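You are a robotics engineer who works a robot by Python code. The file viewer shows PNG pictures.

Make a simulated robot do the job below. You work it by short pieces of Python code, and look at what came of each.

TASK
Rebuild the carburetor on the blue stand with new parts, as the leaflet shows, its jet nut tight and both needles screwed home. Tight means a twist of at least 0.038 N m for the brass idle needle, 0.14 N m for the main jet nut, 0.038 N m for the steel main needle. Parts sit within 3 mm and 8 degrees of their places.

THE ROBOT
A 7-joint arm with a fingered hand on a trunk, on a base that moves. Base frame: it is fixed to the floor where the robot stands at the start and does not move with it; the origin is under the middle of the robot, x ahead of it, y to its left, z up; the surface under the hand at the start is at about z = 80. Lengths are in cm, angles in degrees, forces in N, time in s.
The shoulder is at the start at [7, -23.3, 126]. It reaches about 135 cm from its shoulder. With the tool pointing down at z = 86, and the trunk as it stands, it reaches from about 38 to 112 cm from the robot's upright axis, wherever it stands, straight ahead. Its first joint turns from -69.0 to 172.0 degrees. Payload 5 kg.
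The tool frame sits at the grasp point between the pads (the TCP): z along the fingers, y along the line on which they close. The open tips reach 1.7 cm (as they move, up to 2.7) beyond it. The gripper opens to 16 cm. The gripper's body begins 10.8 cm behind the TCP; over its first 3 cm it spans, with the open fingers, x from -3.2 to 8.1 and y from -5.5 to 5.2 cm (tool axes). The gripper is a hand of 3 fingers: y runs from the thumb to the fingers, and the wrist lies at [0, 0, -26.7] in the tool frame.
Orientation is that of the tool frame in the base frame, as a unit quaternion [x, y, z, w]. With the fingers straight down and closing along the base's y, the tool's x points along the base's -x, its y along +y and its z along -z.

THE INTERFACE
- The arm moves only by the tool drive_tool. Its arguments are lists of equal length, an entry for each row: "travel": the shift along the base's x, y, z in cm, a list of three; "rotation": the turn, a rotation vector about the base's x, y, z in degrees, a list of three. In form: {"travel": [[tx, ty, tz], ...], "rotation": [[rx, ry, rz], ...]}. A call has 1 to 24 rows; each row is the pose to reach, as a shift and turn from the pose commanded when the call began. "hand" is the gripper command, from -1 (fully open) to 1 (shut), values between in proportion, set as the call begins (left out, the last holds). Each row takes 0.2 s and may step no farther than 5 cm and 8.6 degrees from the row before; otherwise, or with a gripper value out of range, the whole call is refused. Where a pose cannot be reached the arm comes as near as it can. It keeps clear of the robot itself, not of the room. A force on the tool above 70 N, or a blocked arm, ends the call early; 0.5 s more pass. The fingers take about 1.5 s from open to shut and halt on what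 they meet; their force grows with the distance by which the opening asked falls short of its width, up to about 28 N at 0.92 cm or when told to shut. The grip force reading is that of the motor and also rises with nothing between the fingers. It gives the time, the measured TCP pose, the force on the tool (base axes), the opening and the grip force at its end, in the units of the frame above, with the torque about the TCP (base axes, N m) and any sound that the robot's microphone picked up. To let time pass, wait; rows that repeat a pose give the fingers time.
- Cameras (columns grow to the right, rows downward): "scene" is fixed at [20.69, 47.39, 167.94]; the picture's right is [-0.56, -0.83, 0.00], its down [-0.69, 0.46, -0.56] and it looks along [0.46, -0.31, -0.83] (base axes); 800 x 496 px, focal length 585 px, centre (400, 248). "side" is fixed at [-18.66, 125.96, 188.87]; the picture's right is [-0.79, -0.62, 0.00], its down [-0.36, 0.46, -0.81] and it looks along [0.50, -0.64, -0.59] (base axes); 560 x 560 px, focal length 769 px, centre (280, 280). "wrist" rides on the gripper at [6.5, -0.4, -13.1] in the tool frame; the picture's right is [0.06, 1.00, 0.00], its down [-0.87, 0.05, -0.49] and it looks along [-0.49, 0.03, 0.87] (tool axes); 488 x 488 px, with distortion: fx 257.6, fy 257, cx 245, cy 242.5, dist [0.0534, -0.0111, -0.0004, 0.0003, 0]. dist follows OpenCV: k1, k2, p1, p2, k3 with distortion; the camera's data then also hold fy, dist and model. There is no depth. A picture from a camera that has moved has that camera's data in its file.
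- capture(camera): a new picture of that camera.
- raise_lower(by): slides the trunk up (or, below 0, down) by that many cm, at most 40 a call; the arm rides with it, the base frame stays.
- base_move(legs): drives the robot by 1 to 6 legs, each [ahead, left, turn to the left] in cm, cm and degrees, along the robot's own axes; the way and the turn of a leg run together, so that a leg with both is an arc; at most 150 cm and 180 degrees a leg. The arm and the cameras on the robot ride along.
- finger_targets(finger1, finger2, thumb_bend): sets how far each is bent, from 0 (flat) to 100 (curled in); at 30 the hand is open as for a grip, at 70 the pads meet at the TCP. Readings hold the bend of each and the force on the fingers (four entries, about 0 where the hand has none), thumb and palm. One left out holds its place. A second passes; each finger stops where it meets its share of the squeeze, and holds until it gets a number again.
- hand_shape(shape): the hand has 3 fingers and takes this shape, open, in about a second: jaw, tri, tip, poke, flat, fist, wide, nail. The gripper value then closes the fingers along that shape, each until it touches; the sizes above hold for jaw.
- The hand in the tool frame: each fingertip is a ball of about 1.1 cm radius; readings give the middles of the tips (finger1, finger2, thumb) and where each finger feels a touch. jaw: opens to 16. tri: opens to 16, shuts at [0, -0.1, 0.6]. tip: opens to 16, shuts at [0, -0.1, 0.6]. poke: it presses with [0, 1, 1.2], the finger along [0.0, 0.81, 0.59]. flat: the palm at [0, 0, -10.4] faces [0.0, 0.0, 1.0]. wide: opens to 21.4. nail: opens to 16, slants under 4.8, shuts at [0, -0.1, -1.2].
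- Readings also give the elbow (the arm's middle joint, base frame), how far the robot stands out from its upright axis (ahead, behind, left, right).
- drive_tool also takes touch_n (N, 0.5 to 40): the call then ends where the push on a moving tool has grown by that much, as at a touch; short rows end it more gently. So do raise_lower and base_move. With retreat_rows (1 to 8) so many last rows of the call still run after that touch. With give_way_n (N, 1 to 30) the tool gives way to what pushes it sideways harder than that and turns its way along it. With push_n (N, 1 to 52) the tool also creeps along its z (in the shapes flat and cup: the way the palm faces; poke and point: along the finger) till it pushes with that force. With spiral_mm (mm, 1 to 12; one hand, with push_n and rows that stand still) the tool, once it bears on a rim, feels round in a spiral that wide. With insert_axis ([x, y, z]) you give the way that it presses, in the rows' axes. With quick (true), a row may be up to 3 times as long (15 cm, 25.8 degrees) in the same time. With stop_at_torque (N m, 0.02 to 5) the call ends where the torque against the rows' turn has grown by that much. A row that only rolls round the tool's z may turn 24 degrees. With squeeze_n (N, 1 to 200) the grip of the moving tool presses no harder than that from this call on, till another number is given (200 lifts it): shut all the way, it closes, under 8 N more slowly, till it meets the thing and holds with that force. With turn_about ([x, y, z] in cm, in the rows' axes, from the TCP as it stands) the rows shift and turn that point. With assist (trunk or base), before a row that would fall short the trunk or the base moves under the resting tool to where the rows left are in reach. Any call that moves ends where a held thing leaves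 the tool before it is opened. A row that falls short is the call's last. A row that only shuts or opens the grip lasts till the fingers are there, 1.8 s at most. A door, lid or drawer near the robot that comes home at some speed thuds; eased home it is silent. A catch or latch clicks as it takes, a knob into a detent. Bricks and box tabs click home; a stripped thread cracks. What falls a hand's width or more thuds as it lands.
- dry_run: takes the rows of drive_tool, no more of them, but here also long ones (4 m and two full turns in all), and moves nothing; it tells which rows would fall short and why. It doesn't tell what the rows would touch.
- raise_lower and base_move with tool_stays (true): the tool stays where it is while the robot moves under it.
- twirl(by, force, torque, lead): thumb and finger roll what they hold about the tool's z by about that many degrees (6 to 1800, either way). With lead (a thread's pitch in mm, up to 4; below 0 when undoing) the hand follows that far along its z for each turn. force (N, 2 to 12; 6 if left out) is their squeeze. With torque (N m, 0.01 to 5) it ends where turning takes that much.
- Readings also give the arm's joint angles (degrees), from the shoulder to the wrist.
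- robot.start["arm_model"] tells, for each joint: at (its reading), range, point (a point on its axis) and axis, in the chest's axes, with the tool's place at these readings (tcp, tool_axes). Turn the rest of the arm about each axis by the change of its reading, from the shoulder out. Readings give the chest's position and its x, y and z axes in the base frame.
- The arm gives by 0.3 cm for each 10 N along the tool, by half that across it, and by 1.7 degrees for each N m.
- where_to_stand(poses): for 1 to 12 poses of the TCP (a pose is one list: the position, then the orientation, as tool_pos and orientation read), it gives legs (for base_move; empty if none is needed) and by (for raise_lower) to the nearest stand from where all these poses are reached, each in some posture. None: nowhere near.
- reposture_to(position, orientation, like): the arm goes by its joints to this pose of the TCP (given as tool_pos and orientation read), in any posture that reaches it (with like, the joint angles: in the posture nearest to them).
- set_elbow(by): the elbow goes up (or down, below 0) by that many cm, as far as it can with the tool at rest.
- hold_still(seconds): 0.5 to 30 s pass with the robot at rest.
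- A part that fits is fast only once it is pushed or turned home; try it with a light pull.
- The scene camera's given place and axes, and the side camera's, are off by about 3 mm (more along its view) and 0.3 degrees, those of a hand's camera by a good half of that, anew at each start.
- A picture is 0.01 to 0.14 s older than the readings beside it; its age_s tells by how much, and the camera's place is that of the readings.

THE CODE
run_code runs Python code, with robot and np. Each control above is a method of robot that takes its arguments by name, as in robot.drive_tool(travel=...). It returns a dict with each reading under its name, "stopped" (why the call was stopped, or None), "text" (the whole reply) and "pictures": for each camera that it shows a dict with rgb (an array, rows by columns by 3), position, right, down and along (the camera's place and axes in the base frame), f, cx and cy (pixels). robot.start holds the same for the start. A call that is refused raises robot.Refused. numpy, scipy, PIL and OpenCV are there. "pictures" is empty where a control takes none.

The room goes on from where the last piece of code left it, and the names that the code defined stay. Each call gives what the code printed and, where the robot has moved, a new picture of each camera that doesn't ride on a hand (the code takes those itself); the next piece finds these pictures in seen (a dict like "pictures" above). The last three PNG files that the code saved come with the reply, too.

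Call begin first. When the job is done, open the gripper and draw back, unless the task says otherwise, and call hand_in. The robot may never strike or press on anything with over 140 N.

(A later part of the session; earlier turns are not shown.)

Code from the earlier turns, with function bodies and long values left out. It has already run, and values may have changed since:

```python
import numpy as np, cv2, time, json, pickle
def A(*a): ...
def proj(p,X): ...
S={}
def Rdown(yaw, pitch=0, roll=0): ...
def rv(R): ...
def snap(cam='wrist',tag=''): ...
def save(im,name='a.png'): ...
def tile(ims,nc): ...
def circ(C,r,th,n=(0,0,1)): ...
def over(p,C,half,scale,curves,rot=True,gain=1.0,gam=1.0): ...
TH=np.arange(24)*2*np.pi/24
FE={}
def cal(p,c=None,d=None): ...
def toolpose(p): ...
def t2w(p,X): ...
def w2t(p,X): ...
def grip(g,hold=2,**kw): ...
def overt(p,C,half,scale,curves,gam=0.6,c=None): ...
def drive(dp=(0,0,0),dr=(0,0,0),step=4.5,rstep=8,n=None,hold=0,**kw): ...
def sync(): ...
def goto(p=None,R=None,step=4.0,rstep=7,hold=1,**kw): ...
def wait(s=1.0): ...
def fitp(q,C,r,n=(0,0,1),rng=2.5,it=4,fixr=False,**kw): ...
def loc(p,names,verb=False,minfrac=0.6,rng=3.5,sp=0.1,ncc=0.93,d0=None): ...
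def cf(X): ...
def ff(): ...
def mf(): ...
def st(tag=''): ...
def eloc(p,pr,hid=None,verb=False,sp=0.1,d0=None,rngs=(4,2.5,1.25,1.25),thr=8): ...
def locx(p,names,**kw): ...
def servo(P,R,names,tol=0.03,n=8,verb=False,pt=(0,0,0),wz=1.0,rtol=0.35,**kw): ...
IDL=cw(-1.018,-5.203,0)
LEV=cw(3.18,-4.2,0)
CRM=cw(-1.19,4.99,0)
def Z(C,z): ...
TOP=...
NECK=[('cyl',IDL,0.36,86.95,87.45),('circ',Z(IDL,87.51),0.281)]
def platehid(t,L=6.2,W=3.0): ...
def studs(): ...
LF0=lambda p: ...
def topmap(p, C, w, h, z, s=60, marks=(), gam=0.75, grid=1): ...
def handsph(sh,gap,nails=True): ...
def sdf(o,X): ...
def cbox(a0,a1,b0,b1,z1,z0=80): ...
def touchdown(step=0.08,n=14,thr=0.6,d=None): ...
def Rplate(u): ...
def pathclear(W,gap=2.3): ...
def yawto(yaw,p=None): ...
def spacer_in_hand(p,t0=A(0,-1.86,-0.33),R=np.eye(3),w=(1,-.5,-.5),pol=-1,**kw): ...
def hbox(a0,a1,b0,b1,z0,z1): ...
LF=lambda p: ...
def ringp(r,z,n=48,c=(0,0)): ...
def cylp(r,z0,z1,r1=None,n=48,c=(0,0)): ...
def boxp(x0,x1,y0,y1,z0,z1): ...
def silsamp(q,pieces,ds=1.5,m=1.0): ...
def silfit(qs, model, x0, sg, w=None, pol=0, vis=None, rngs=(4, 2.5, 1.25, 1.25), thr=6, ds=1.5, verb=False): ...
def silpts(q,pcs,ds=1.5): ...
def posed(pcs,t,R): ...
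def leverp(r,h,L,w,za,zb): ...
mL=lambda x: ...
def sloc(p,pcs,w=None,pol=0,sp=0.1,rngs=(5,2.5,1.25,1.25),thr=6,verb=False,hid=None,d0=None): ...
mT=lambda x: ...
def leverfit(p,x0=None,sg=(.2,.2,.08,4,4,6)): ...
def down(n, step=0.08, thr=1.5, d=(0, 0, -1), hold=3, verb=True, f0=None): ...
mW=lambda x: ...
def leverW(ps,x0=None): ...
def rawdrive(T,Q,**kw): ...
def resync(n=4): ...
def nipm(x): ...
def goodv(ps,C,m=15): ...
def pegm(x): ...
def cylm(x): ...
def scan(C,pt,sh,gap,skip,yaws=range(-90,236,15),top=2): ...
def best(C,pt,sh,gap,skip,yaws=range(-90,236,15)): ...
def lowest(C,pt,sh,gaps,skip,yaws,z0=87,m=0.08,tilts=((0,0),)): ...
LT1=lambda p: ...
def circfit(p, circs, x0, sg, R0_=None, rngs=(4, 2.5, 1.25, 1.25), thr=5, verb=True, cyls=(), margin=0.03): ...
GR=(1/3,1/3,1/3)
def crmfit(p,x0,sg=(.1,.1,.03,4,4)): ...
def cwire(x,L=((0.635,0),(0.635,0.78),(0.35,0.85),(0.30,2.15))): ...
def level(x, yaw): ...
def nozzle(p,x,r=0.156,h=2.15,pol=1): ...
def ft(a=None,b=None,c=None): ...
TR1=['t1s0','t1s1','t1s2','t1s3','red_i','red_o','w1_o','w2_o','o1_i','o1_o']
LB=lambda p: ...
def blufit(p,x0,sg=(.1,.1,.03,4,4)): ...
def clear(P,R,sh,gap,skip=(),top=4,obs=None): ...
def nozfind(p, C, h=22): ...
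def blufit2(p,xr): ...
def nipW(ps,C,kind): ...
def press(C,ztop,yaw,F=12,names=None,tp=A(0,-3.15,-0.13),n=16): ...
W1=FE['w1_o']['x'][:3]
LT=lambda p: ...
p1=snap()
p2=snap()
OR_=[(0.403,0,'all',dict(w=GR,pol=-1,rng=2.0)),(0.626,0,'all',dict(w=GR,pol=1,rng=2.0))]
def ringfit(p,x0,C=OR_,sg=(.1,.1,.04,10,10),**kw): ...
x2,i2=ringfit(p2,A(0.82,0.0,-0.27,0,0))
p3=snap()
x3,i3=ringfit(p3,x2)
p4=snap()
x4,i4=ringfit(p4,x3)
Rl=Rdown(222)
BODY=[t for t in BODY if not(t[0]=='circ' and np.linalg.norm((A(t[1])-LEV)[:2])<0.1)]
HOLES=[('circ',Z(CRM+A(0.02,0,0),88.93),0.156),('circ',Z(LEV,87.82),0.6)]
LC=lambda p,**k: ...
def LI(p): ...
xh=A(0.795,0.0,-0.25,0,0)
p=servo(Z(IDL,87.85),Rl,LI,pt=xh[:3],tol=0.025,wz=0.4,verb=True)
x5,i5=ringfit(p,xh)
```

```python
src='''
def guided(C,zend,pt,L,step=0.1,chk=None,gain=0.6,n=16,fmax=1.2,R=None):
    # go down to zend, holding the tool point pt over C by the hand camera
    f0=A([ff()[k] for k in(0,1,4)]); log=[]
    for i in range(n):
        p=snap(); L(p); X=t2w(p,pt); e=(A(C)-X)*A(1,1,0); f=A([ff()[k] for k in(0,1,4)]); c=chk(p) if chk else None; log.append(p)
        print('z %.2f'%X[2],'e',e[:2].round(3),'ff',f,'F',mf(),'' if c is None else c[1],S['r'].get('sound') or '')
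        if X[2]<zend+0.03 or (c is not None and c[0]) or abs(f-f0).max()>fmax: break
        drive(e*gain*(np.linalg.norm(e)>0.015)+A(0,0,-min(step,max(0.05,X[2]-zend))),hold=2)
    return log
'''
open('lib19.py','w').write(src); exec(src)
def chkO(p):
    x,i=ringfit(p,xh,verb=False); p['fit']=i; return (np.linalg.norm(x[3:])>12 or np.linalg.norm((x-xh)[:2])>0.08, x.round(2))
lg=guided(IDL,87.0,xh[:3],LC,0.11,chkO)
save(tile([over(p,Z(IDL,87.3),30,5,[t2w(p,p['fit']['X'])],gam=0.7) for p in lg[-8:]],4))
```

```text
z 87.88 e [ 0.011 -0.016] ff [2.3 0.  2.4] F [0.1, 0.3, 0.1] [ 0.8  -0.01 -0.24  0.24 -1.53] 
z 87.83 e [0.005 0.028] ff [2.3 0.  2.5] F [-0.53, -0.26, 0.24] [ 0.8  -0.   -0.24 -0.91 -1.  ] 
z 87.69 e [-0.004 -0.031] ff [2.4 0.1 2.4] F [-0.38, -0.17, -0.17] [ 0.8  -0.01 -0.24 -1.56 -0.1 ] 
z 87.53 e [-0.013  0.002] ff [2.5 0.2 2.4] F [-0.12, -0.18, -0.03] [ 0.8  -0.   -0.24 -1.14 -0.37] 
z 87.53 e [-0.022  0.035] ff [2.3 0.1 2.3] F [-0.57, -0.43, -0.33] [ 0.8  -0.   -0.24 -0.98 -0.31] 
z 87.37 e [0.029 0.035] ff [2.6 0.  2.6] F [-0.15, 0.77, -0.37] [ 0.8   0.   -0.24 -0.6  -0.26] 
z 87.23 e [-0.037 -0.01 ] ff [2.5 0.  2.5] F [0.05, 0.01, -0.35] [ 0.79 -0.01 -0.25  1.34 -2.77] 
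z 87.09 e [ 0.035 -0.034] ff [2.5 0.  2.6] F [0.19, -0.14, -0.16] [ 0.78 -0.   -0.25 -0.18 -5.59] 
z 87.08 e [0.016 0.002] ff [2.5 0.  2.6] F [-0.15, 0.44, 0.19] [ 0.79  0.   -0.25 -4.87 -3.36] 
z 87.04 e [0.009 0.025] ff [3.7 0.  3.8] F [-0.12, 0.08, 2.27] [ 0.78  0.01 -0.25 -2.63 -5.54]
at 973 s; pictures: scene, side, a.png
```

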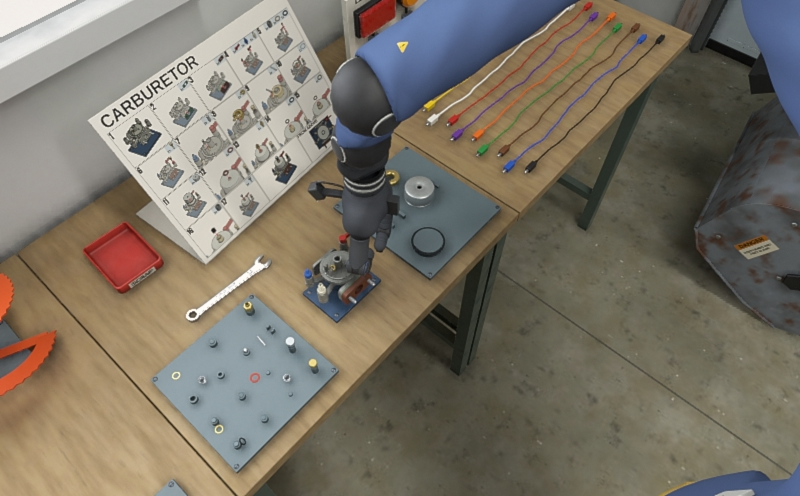

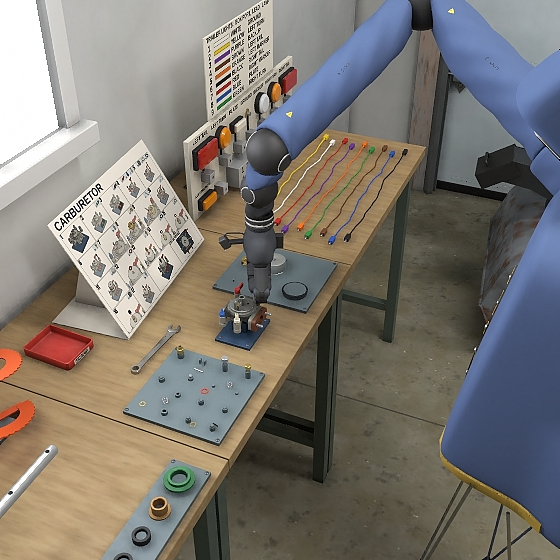

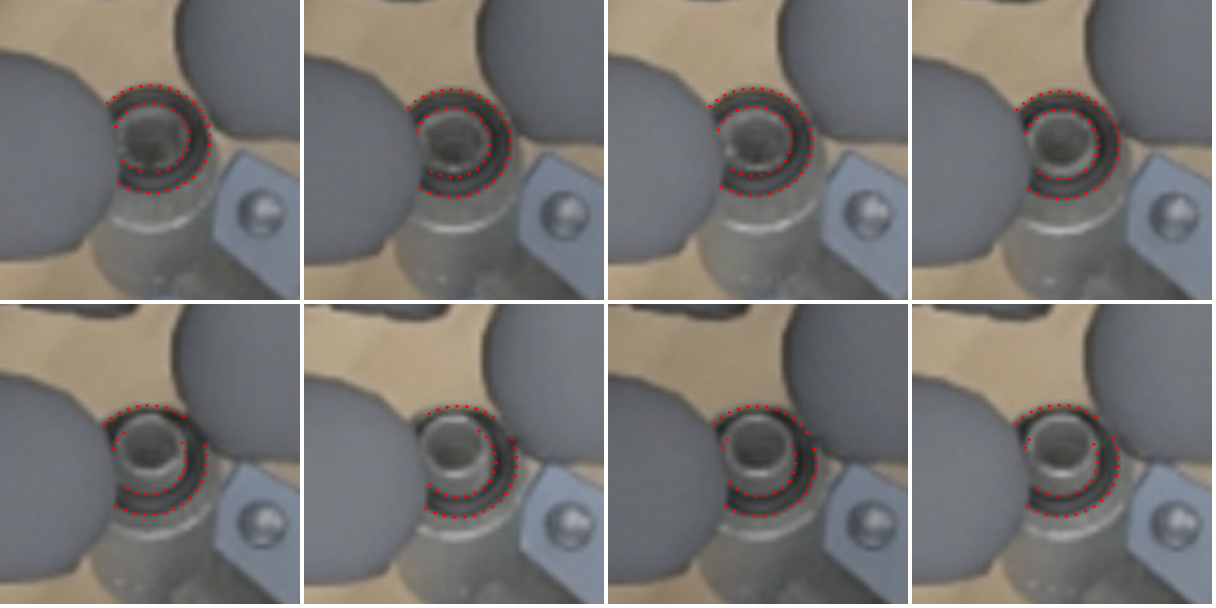

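```python
drive((0,0,0.05),hold=1); grip(1.4,hold=4); st('open'); p1=snap(); LC(p1)
drive((0,0,3.0),step=0.5,hold=1); p2=snap(); LC(p2)
save(tile([over(p,Z(IDL,87.2),30,9,[circ(Z(IDL,86.95),0.626,TH)],gam=0.7) for p in(p1,p2)],2))
```

```text
open z 86.6 gap 1.41 gf 0.1 ff [0.1, 0.0, 0.0, 0.1, 0.0, 0.0] F [-0.21, -0.03, 0.43] T [0.04, 0.02, -0.03] tips [[1.49, 1.87, -1.24], [-1.47, 1.69, -1.24], [-0.02, -2.04, -1.32]]
at 977 s; pictures: scene, side, a.png
```

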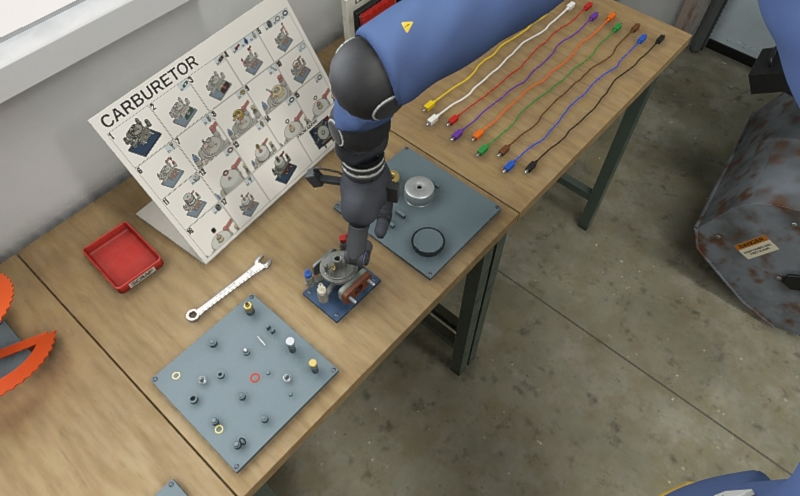

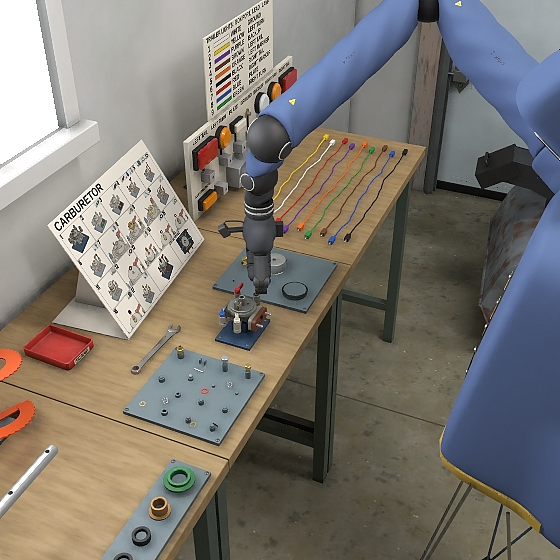

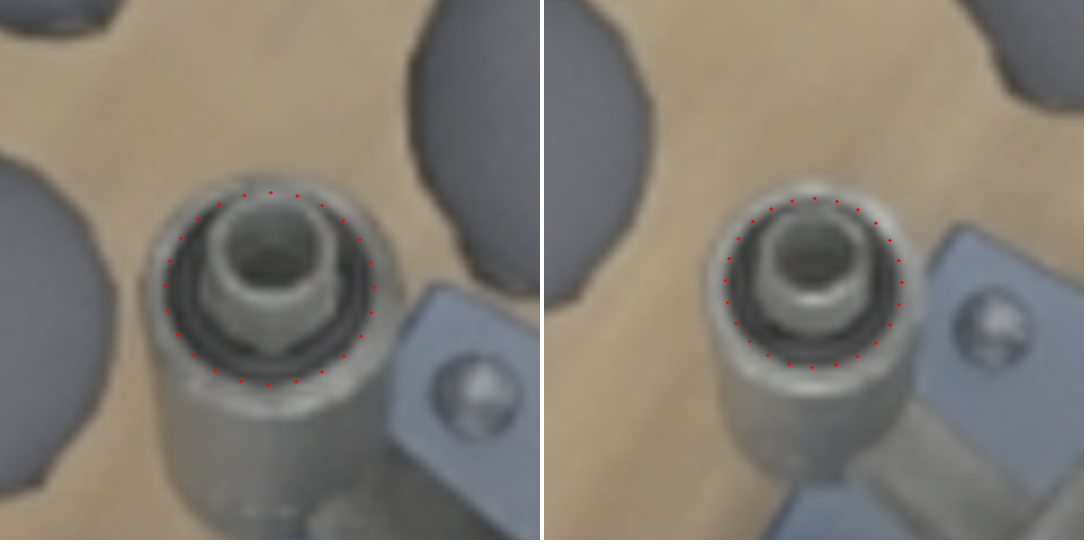

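```python
TR1=[n for n in TR1 if not n.startswith('o1')]
YW=(0.5,0.3,-0.8)
WS_=[(0.385,0,'all',dict(w=YW,pol=1,rng=2.0)),(0.645,0,'all',dict(w=YW,pol=-1,rng=2.0))]
def ringover(C,yaw,circs,pt,gap=1.5,zhi=92):
    Rg=Rdown(yaw); grip(gap); goto(Z(S['cp'],max(zhi,S['cp'][2]))); yawto(yaw,Z(C,zhi)-Rg@pt); goto(Z(C,C[2]+4)-Rg@pt,Rg)
    def L(p):
        m=loc(p,TR1,minfrac=0.7); return m
    p=servo(Z(C,C[2]+2.6),Rg,L,pt=pt,tol=0.05,wz=0.5)
    drive((0,0,-2.0),step=0.6,hold=1); st()
    p=servo(Z(C,C[2]+0.38),Rg,L,pt=pt,tol=0.035,wz=0.5); st()
    x0=np.r_[w2t(p,C),0,0]; x,i=ringfit(p,x0,circs,sg=(.1,.1,.02,2,2)); print('expected',x0[:3]); p['fit']=i; return p
W1=Z(W1,80.95); pr_=A(0.79,-0.02,-0.25)
p=ringover(W1,222,WS_,pr_,zhi=93.5)
save(over(p,W1,80,5,[t2w(p,p['fit']['X'])],gam=0.7))
```

```text
servo end [-0.021 -0.016  0.025] [ 0.091  0.232 -0.153] it 5 n 4
 z 81.28 gap 1.49 gf 0.1 ff [0.0, 0.1, 0.0, 0.0, 0.0, 0.1] F [0.0, 0.0, 0.2] T [0.0, -0.01, 0.0] tips [[1.49, 1.87, -1.24], [-1.51, 1.82, -1.26], [-0.02, -2.04, -1.32]]  
servo end [-0.02   0.037  0.049] [ 0.05   0.14  -0.141] it 8 n 4
 z 81.06 gap 1.49 gf 0.1 ff [0.0, 0.0, 0.1, 0.1, 0.1, 0.0] F [0.3, 0.7, 0.0] T [-0.02, 0.01, 0.01] tips [[1.49, 1.87, -1.24], [-1.51, 1.82, -1.26], [-0.02, -2.04, -1.32]]  
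circfit [ 0.818 -0.058  0.087 -0.302 -0.262] sd [0.009 0.004 0.019 1.214 0.813] n 61 inl 45
expected [ 0.799 -0.061  0.081]
at 992 s; pictures: scene, side, a.png
```

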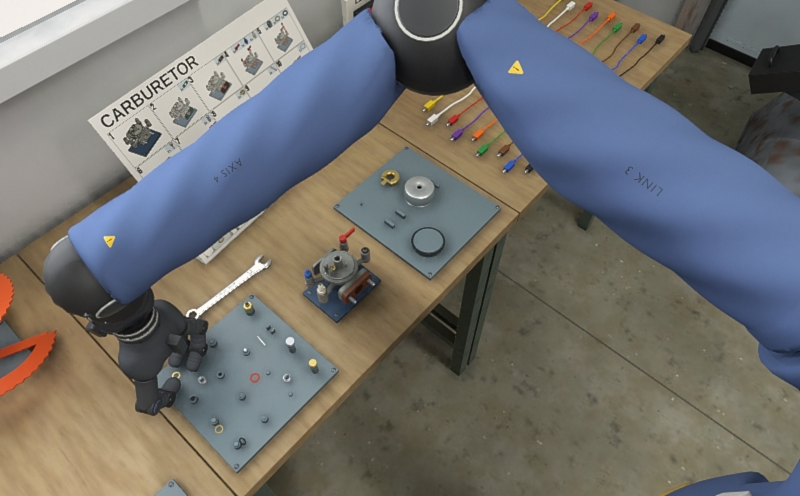

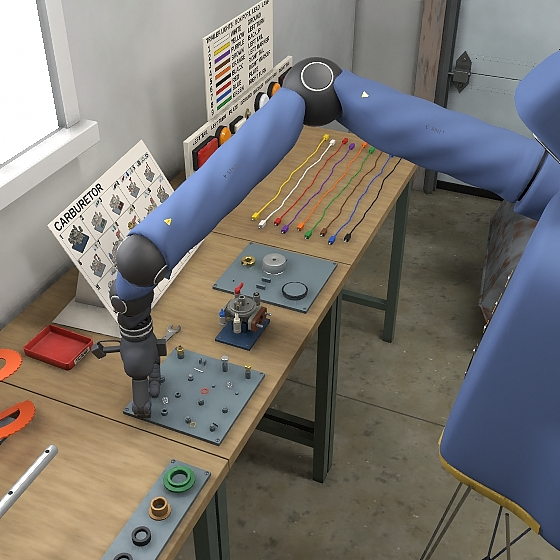

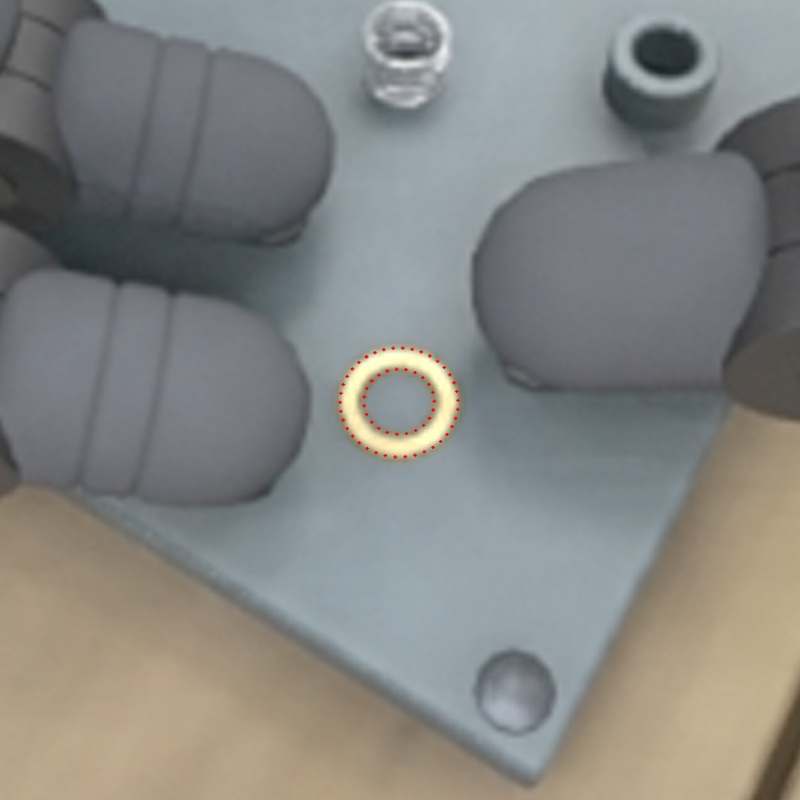

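```python
def ringpinch(circs,sq=4,z0=-0.24):
    r=touchdown(0.08,9,0.5); st('td'); p1=snap(); x1,i1=ringfit(p1,A(0.8,-0.03,z0,0,0),circs,sg=(.1,.1,.02,2,2))
    r=drive(hold=4,push_n=3); st('push')
    r=drive(hand=1.0,hold=7,squeeze_n=sq,push_n=3); st('shut'); p2=snap(); x2,i2=ringfit(p2,x1,circs)
    drive((0,0,1.6),step=0.5,hold=2); st('up'); p3=snap(); x3,i3=ringfit(p3,x2,circs)
    save(tile([overt(p,A(0.75,0,-0.3),28,7,[i['X']],gam=0.6) for p,i in((p1,i1),(p2,i2),(p3,i3))],3)); return x3
x3=ringpinch(WS_)
```

```text
td z 80.67 gap 1.54 gf 0.1 ff [1.3, 0.7, 0.0, 0.0, 0.8, 0.0] F [0.9, 0.3, 1.9] T [0.01, -0.01, 0.03] tips [[1.49, 1.87, -1.24], [-1.51, 1.82, -1.26], [-0.02, -2.04, -1.32]]  {'touch': [[1.51, 1.87, -0.12], [-1.48, 1.86, -0.06], [0.02, -1.98, -0.19]]}
circfit [ 0.836  0.042 -0.23   0.259  0.735] sd [0.009 0.004 0.019 1.234 0.781] n 61 inl 46
push z 80.69 gap 1.55 gf 0.0 ff [0.0, 1.2, 0.0, 0.1, 3.1, 0.0] F [0.23, 0.84, 3.41] T [0.03, 0.05, 0.02] tips [[1.49, 1.87, -1.24], [-1.51, 1.82, -1.26], [-0.02, -2.04, -1.32]]  {'touch': [None, [-1.53, 1.79, -0.11], [-0.01, -2.09, -0.17]]}
shut z 80.53 gap 0.0 gf 3.8 ff [1.1, 1.5, 0.1, 0.1, 1.4, 0.1] F [-0.05, -0.07, 2.21] T [-0.01, 0.03, 0.0] tips [[1.53, 0.73, -1.29], [-1.48, 0.68, -1.27], [0.02, -0.91, -1.43]]  {'touch': [[1.38, 0.59, -0.4], [-1.43, 0.49, -0.49], [-0.14, -0.65, -0.58]]}
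circfit [ 0.828  0.021 -0.232 -0.223  0.46 ] sd [0.059 0.011 0.04  9.542 9.98 ] n 3 inl 3
up z 82.22 gap 0.0 gf 3.8 ff [0.0, 0.0, 0.0, 0.0, 0.1, 0.0] F [-0.01, 0.21, 0.02] T [-0.02, -0.02, 0.01] tips [[1.53, 0.73, -1.29], [-1.48, 0.68, -1.27], [0.02, -0.91, -1.43]]  
circfit [ 0.828  0.021 -0.232 -0.223  0.46 ] sd [ 0.1   0.1   0.04 10.   10.  ] n 0 inl 0
at 999 s; pictures: scene, side, a.png
```

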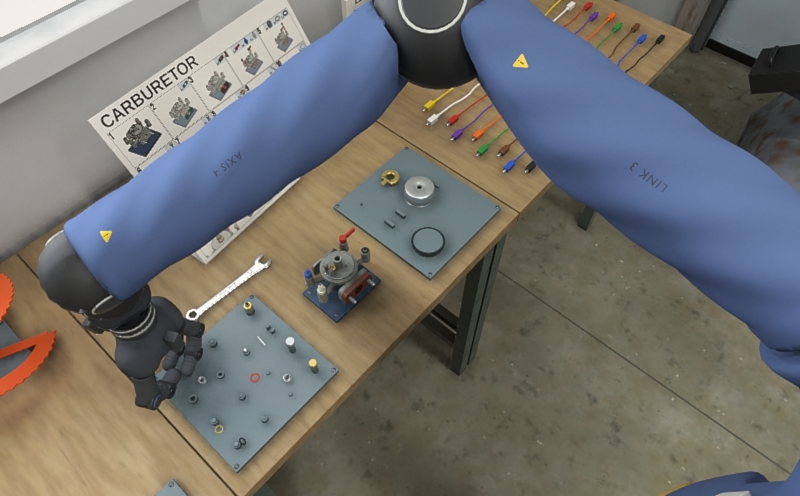

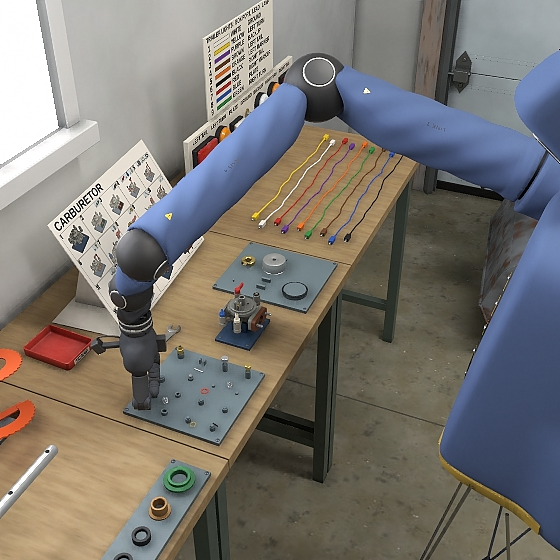

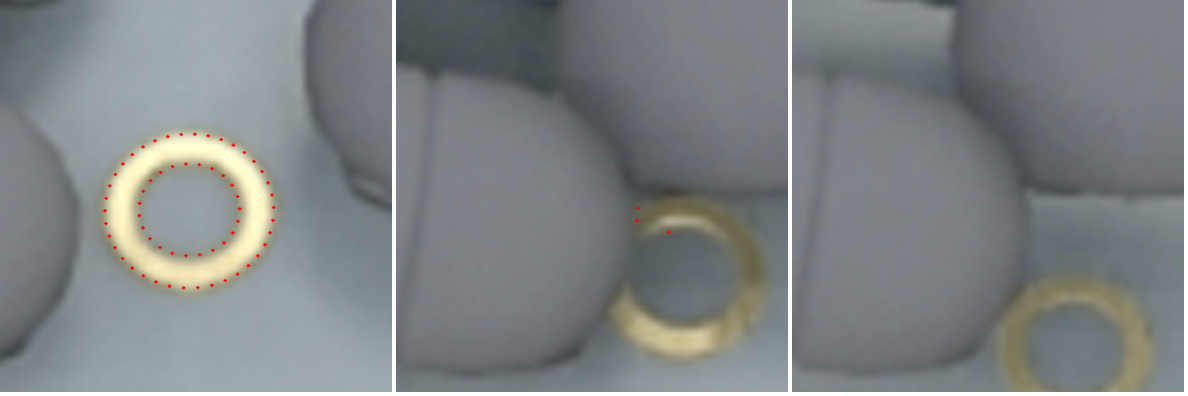

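```python
TR1=[n for n in TR1 if not n.startswith('w1')]
grip(1.6); drive((0,0,1),hold=1); p=snap(); loc(p,TR1,verb=True,minfrac=0.7)
def findring(p,C,r=0.645,rad=1.5,w=YW,pol=-1,ri=0.385):
    q=cal(p); bestv=None
    for dx in np.arange(-rad,rad+.01,0.1):
        for dy in np.arange(-rad,rad+.01,0.1):
            c=A(C)+A(dx,dy,0); v=(samp2(q,circ(c,(r+ri)/2,TH))-0.5*samp2(q,circ(c,r+0.2,TH))-0.5*samp2(q,circ(c,ri-0.2,TH)))@A(w)*-pol
            s=np.percentile(v,30)
            if bestv is None or s>bestv[0]: bestv=(s,c)
    y,g=fitp(q,bestv[1],r,w=w,pol=pol); return y[:3],y[3],g,bestv[0]
def samp2(q,X):
    uv=proj(q,X).astype(np.float32)[None]; return cv2.remap(q['flt'],uv[...,0],uv[...,1],cv2.INTER_LINEAR)[0]
r_=findring(p,W1); print(r_); W1=r_[0]; FE['w1_o']['x'][:2]=W1[:2]; TR1.append('w1_o')
pr_=A(0.75,-0.03,-0.25); Rg=Rdown(222)
goto(Z(W1,81.9)-Rg@pr_,Rg,step=0.8)
p=servo(Z(W1,81.25),Rg,LT,pt=pr_,tol=0.03,wz=0.5,rtol=0.25)
r=touchdown(0.07,9,0.4); st('td'); ps=[snap()]; x1,i1=ringfit(ps[0],A(0.75,-0.03,-0.24,0,0),WS_,sg=(.1,.1,.02,2,2)); LT(ps[0]); print(rv(toolpose(ps[0])[1]@Rg.T))
save(tile([overt(p,A(0.75,0,-0.3),36,7,[i1['X']],gam=0.6) for p in ps],3))
```

```text
loc [ 0.02  -0.002 -0.048  0.007 -0.008  0.003] sd [0.016 0.016 0.022] t1s0:0.00 red_i:0.04 red_o:0.04
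(array([69.015, 58.31 , 80.95 ]), np.float64(0.6363662111876963), np.float64(1.0), np.float64(48.06775390625))
servo end [-0.004  0.056 -0.034] [ 0.011 -0.036 -0.069] it 8 n 4
td z 80.66 gap 1.65 gf 0.0 ff [1.8, 1.7, 0.1, 0.0, 0.2, 0.0] F [0.8, -1.0, 4.7] T [-0.08, -0.04, 0.01] tips [[1.51, 1.77, -1.13], [-1.52, 1.88, -1.17], [-0.03, -2.06, -1.26]]  {'touch': [[1.48, 1.75, -0.11], [-1.56, 1.65, -0.06], None]}
circfit [ 0.791 -0.073 -0.23  -0.12   1.098] sd [0.009 0.005 0.02  1.231 0.755] n 61 inl 43
[-0.14   0.016  0.071]
at 1010 s; pictures: scene, side, a.png
```

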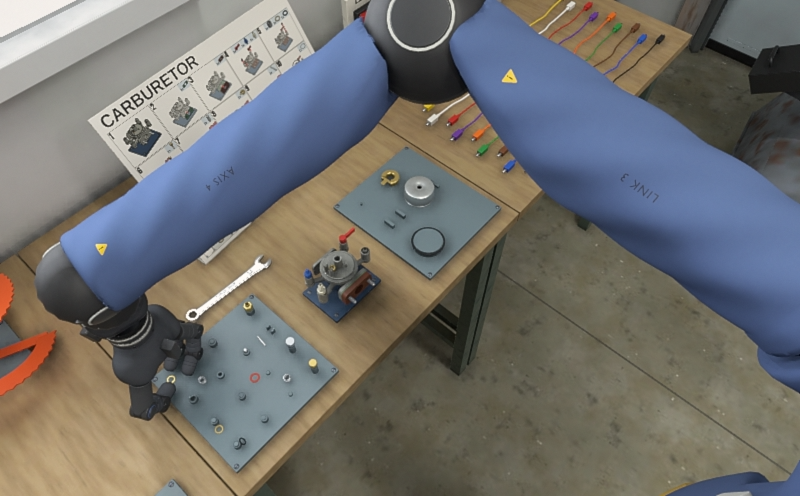

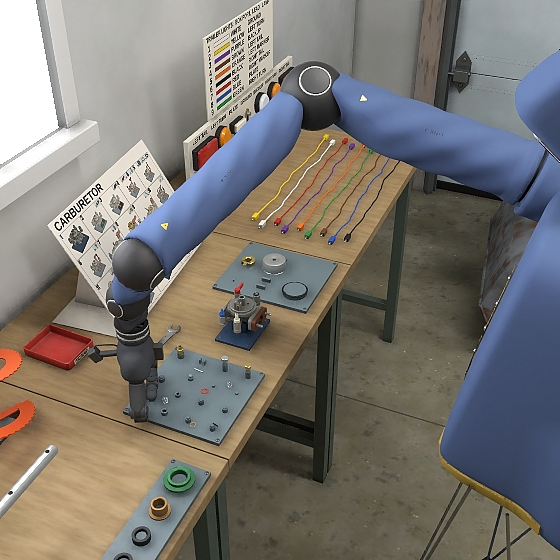

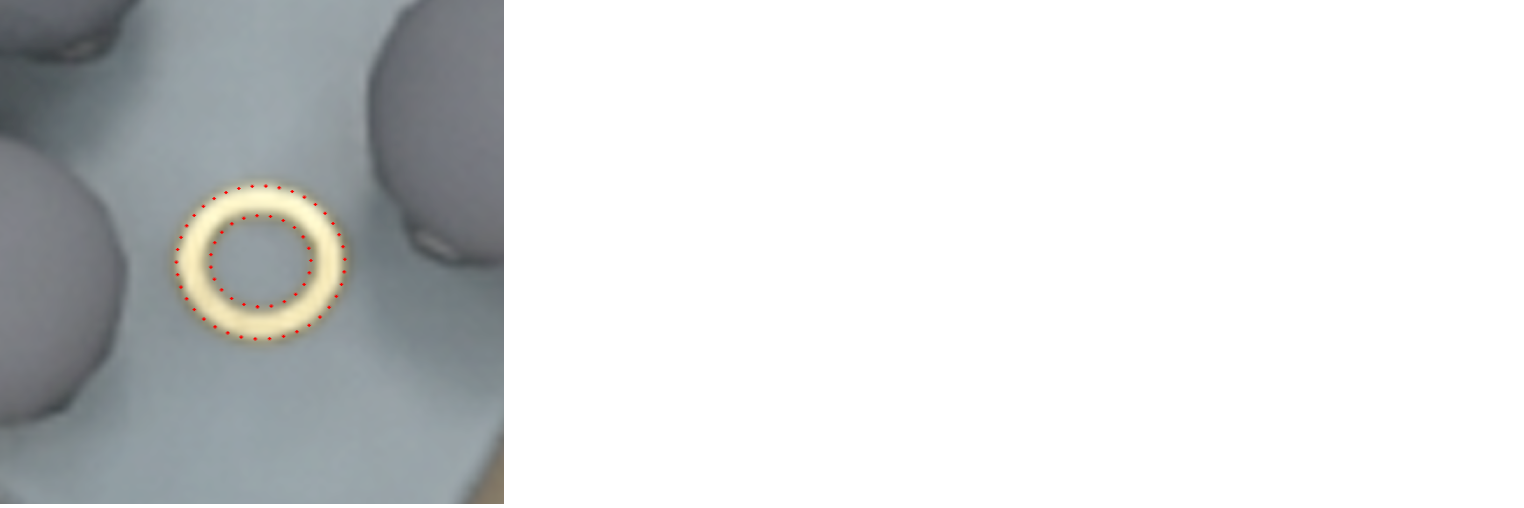

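```python
Rt=Rdown(222); drive((0,0,0.12),hold=0); drive(Rt@A(0.05,-0.03,0),hold=1); r=touchdown(0.06,5,0.4); st('td')
ps=[]; x=x1
for g in(None,1.05,0.7):
    if g: grip(g,hold=3)
    st(str(g)); p=snap(); x,i=ringfit(p,x,WS_,sg=(.1,.1,.02,2,2)); p['fit']=i; ps.append(p)
save(tile([overt(p,A(0.75,0,-0.3),30,7,[p['fit']['X']],gam=0.6) for p in ps],3))
```

```text
td z 80.82 gap 1.57 gf 0.1 ff [1.1, 0.8, 0.0, 0.0, 1.3, 0.1] F [-0.8, 0.0, 3.5] T [0.01, 0.01, 0.02] tips [[1.44, 1.94, -1.14], [-1.47, 1.83, -1.23], [0.03, -1.94, -1.35]]  {'touch': [[1.58, 1.87, -0.1], [-1.5, 1.81, -0.03], [-0.01, -1.97, -0.08]]}
None z 80.82 gap 1.57 gf 0.1 ff [1.1, 0.8, 0.0, 0.0, 1.3, 0.1] F [-0.8, 0.0, 3.5] T [0.01, 0.01, 0.02] tips [[1.44, 1.94, -1.14], [-1.47, 1.83, -1.23], [0.03, -1.94, -1.35]]  {'touch': [[1.58, 1.87, -0.1], [-1.5, 1.81, -0.03], [-0.01, -1.97, -0.08]]}
circfit [ 0.756 -0.015 -0.223 -0.097  1.306] sd [0.009 0.004 0.019 1.187 0.755] n 61 inl 45
1.05 z 80.66 gap 1.3 gf 4.3 ff [0.2, 0.1, 0.1, 0.1, 0.3, 0.1] F [-0.23, -0.16, 1.46] T [0.01, -0.04, 0.0] tips [[1.52, 1.64, -1.29], [-1.44, 1.61, -1.26], [-0.02, -1.7, -1.44]]  {'touch': [None, None, [0.0, -1.75, -0.19]]}
circfit [ 0.668 -0.049 -0.219  0.02   0.448] sd [0.009 0.004 0.02  1.166 0.746] n 61 inl 38
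0.7 z 80.65 gap 0.93 gf 4.1 ff [0.0, 0.0, 0.0, 0.1, 0.5, 0.0] F [0.11, -0.01, 0.78] T [0.03, 0.03, 0.0] tips [[1.49, 1.4, -1.29], [-1.5, 1.38, -1.25], [0.09, -1.56, -1.43]] stopped in row 4: the held thing left the tool; the commanded pose is now the measured one {'touch': [None, None, [0.02, -1.48, -0.27]]}
circfit [ 0.669  0.042 -0.22  -0.863 -0.001] sd [0.01  0.004 0.02  1.306 0.817] n 52 inl 35
at 1015 s; pictures: scene, side, a.png
```

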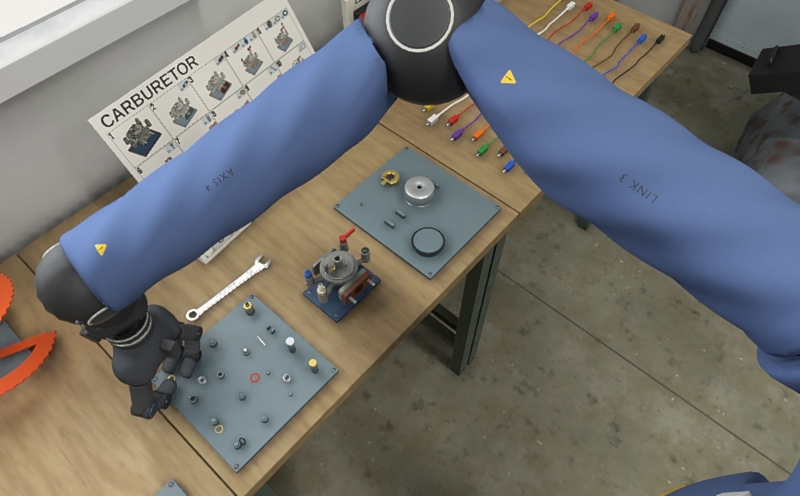

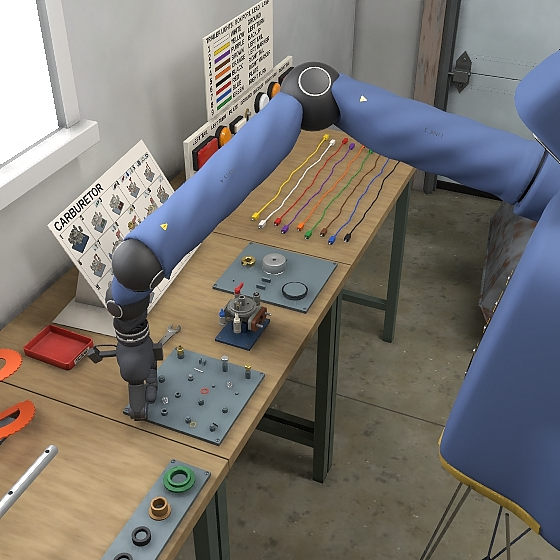

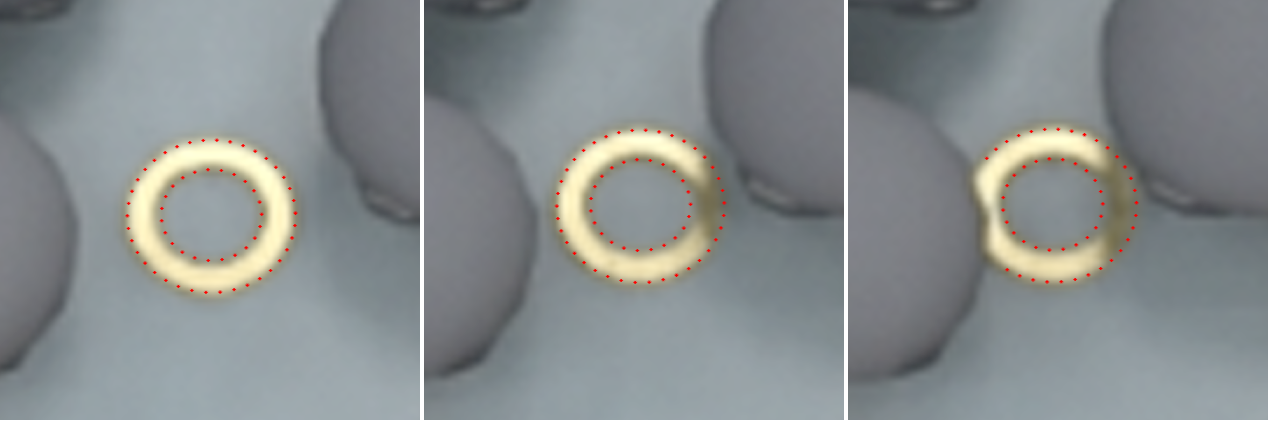

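```python
drive((0,0,0.3),hold=1); grip(1.5,squeeze_n=12); grip(0.8,hold=3); st('air'); resync()
def ringservo(circs,x,pt,z,tol=0.03,n=8,names=None):
    # centre the ring at the tool point pt (x,y), with the hand so high that the ring lies at tool z
    for i in range(n):
        p=snap(); LT(p); zz=w2t(p,A(*t2w(p,x[:3])[:2],RZ))[2]; x=A(x[0],x[1],zz,0,0); x,inf=ringfit(p,x,circs,sg=(.15,.15,.005,1,1),verb=False)
        e=A(x[0]-pt[0],x[1]-pt[1],(x[2]-z)*0.8); print('  ring',x[:3],inf['good'].shape[0])
        if np.linalg.norm(e*A(1,1,0.5))<tol: break
        drive(toolpose(p)[1]@e*0.75,hold=1)
    p['fit']=inf; return p,x
RZ=80.95
p,x=ringservo(WS_,A(0.67,0.04,0.05,0,0),(0.77,-0.03),-0.08)
r=touchdown(0.06,6,0.4); st('td'); p1=snap(); x1,i1=ringfit(p1,A(x[0],x[1],-0.22,0,0),WS_,sg=(.1,.1,.02,2,2))
save(tile([overt(p,A(0.75,0,-0.3),30,7,[c],gam=0.6) for p,c in((p,p['fit']['X']),(p1,i1['X']))],3))
```

```text
air z 81.0 gap 0.77 gf 0.0 ff [0.0, 0.0, 0.1, 0.0, 0.1, 0.0] F [0.16, 0.14, 0.04] T [-0.02, 0.0, 0.01] tips [[1.49, 1.42, -1.2], [-1.45, 1.46, -1.16], [-0.07, -1.6, -1.32]]  
  ring [0.709 0.029 0.035] 39
  ring [ 0.732 -0.042 -0.081] 36
  ring [ 0.746 -0.032  0.006] 37
  ring [ 0.784 -0.023 -0.015] 35
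  ring [ 0.791  0.051 -0.085] 33
  ring [ 0.816 -0.033 -0.126] 37
  ring [ 0.723 -0.012 -0.058] 37
  ring [ 0.766  0.002 -0.085] 39
td z 80.81 gap 0.78 gf 0.1 ff [0.7, 0.3, 0.1, 0.0, 0.9, 0.0] F [0.6, -0.4, 2.2] T [-0.03, 0.02, -0.01] tips [[1.49, 1.42, -1.2], [-1.45, 1.46, -1.16], [-0.07, -1.6, -1.32]]  {'touch': [[1.5, 1.36, -0.13], None, [0.03, -1.61, -0.17]]}
circfit [ 0.83  -0.065 -0.218 -0.522  0.363] sd [0.009 0.005 0.02  1.395 0.845] n 55 inl 33
at 1026 s; pictures: scene, side, a.png
```

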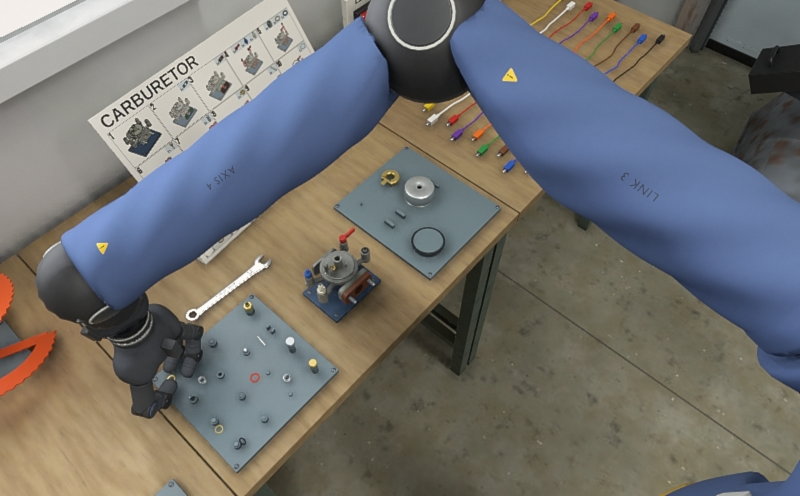

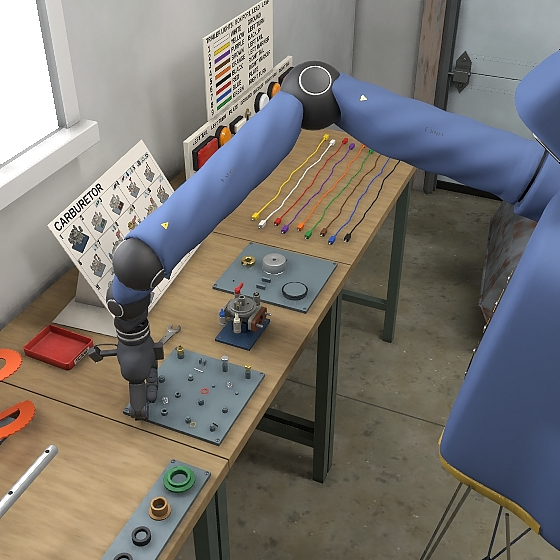

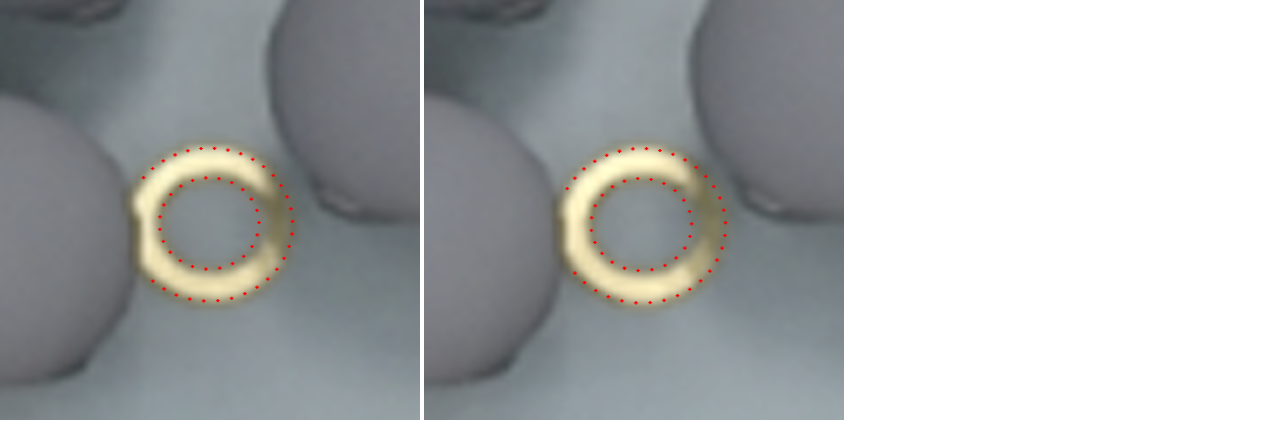

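```python
def ringtrim(circs,x,tx=0.755,ty=-0.03,z=-0.22,n=7,tolx=0.025,toly=0.06):
    for i in range(n):
        p=snap(); x,inf=ringfit(p,A(x[0],x[1],z,0,0),circs,sg=(.1,.1,.003,1,1),verb=False); f=[ff()[k] for k in(0,1,4)]; print('  ring',x[:2],f)
        ex,ey=x[0]-tx,x[1]-ty; ez_=0.04 if min(f[0],f[2])<0.25 else -0.04 if sum(f)>4.5 else 0
        if abs(ex)<tolx and abs(ey)<toly and ez_==0: break
        drive(S['cR']@A(ex*0.8,ey*0.7,ez_),hold=1)
    return x
x1=ringtrim(WS_,x1)
r=drive(hold=3,push_n=3); st('push'); p1=snap(); x1,i1=ringfit(p1,x1,WS_,sg=(.1,.1,.003,1,1))
if 0.70<x1[0]<0.80:
    r=drive(hand=1.0,hold=4,squeeze_n=6,push_n=3); st('shut'); p2=snap(); x2,i2=ringfit(p2,x1,WS_)
    save(tile([overt(p,A(0.75,0,-0.3),30,7,[i['X']],gam=0.6) for p,i in((p1,i1),(p2,i2))],3))
```

```text
ring [ 0.833 -0.066] [0.7, 0.3, 0.9]
  ring [ 0.799 -0.026] [0.5, 0.1, 0.6]
  ring [ 0.725 -0.076] [0.2, 0.2, 0.5]
  ring [ 0.723 -0.076] [0.2, 0.2, 0.3]
  ring [0.749 0.002] [0.3, 0.5, 2.1]
push z 80.74 gap 0.83 gf 0.1 ff [0.0, 1.9, 0.0, 0.0, 1.7, 0.0] F [1.17, 0.29, 2.99] T [-0.01, 0.04, 0.02] tips [[1.48, 1.48, -1.22], [-1.54, 1.42, -1.19], [-0.07, -1.6, -1.32]]  {'touch': [None, [-1.56, 1.39, -0.07], [-0.01, -1.63, -0.04]]}
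circfit [ 0.763  0.003 -0.22   0.041  0.44 ] sd [0.004 0.004 0.003 0.879 0.68 ] n 55 inl 38
shut z 80.74 gap 0.28 gf 5.9 ff [7.5, 0.0, 0.0, 0.1, 4.1, 0.1] F [-0.2, 0.03, 3.06] T [0.0, -0.07, -0.03] tips [[1.49, 1.36, -1.09], [-1.48, 0.82, -1.27], [0.06, -1.38, -1.3]]  {'touch': [[1.19, 0.89, -0.18], None, [0.74, -0.6, -0.16]]}
circfit [ 0.763  0.069 -0.218  0.023  0.234] sd [0.017 0.004 0.038 1.693 0.978] n 47 inl 36
at 1030 s; pictures: scene, side, a.png
```

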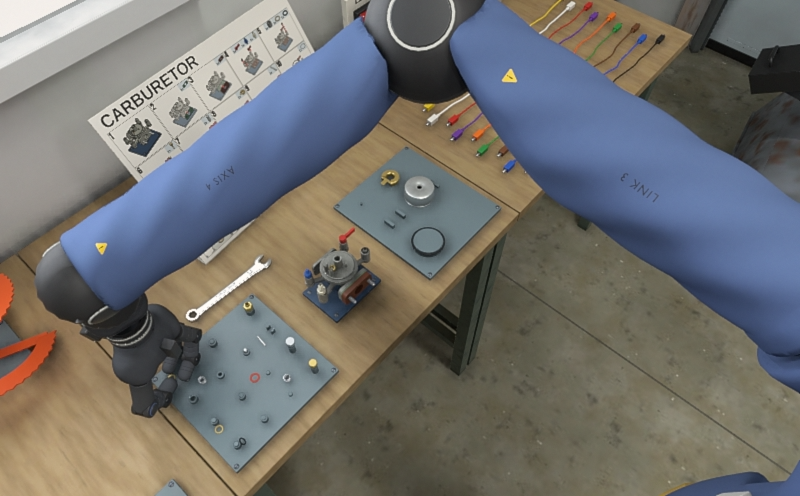

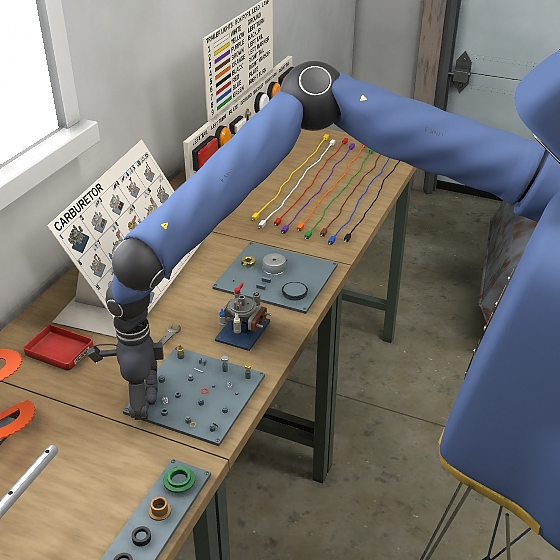

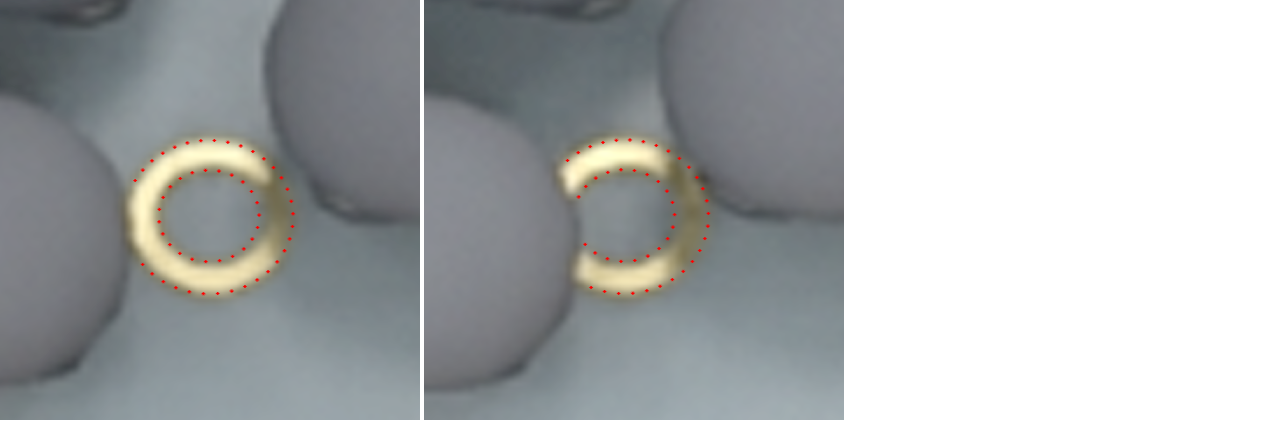

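```python
TR1=[n for n in TR1 if not n.startswith('w1')]
drive((0,0,1.6),step=0.5,hold=2); st('up'); p3=snap(); x3,i3=ringfit(p3,x2,WS_); ps=[(p3,i3)]
if min(ff()[0],ff()[4])>1:
    xh=A(x3[0],x3[1],-0.22,0,0); Rl=Rdown(222)
    goto(Z(S['cp'],93)); goto(Z(IDL,93.2)-Rl@xh[:3],Rl); goto(Z(IDL,89.5)-Rl@xh[:3],Rl,step=1.5); st(); p4=snap(); x4,i4=ringfit(p4,x3,WS_); ps.append((p4,i4))
save(tile([overt(p,A(0.75,0,-0.3),30,7,[i['X']],gam=0.6) for p,i in ps],3))
```

```text
up z 82.12 gap 0.19 gf 6.2 ff [4.0, 0.0, 0.0, 0.0, 3.9, 0.1] F [0.31, -0.09, 0.04] T [-0.01, 0.03, -0.01] tips [[1.49, 1.36, -1.09], [-1.48, 0.82, -1.27], [0.05, -1.33, -1.24]]  {'touch': [[0.9, 0.63, -0.12], None, [0.67, -0.56, -0.19]]}
circfit [ 0.793  0.11  -0.21   1.327 -0.571] sd [0.018 0.005 0.039 1.967 1.029] n 43 inl 31
 z 89.22 gap 0.15 gf 5.6 ff [3.9, 0.0, 0.0, 0.0, 3.9, 0.0] F [0.6, 0.0, -0.8] T [-0.02, 0.01, 0.0] tips [[1.47, 1.45, -1.09], [-1.48, 0.82, -1.27], [-0.02, -1.27, -1.31]]  {'touch': [[0.85, 0.66, -0.08], None, [0.64, -0.51, -0.23]]}
circfit [ 0.809  0.093 -0.211  2.952 -0.177] sd [0.018 0.011 0.039 2.895 1.344] n 24 inl 16
at 1037 s; pictures: scene, side, a.png
```

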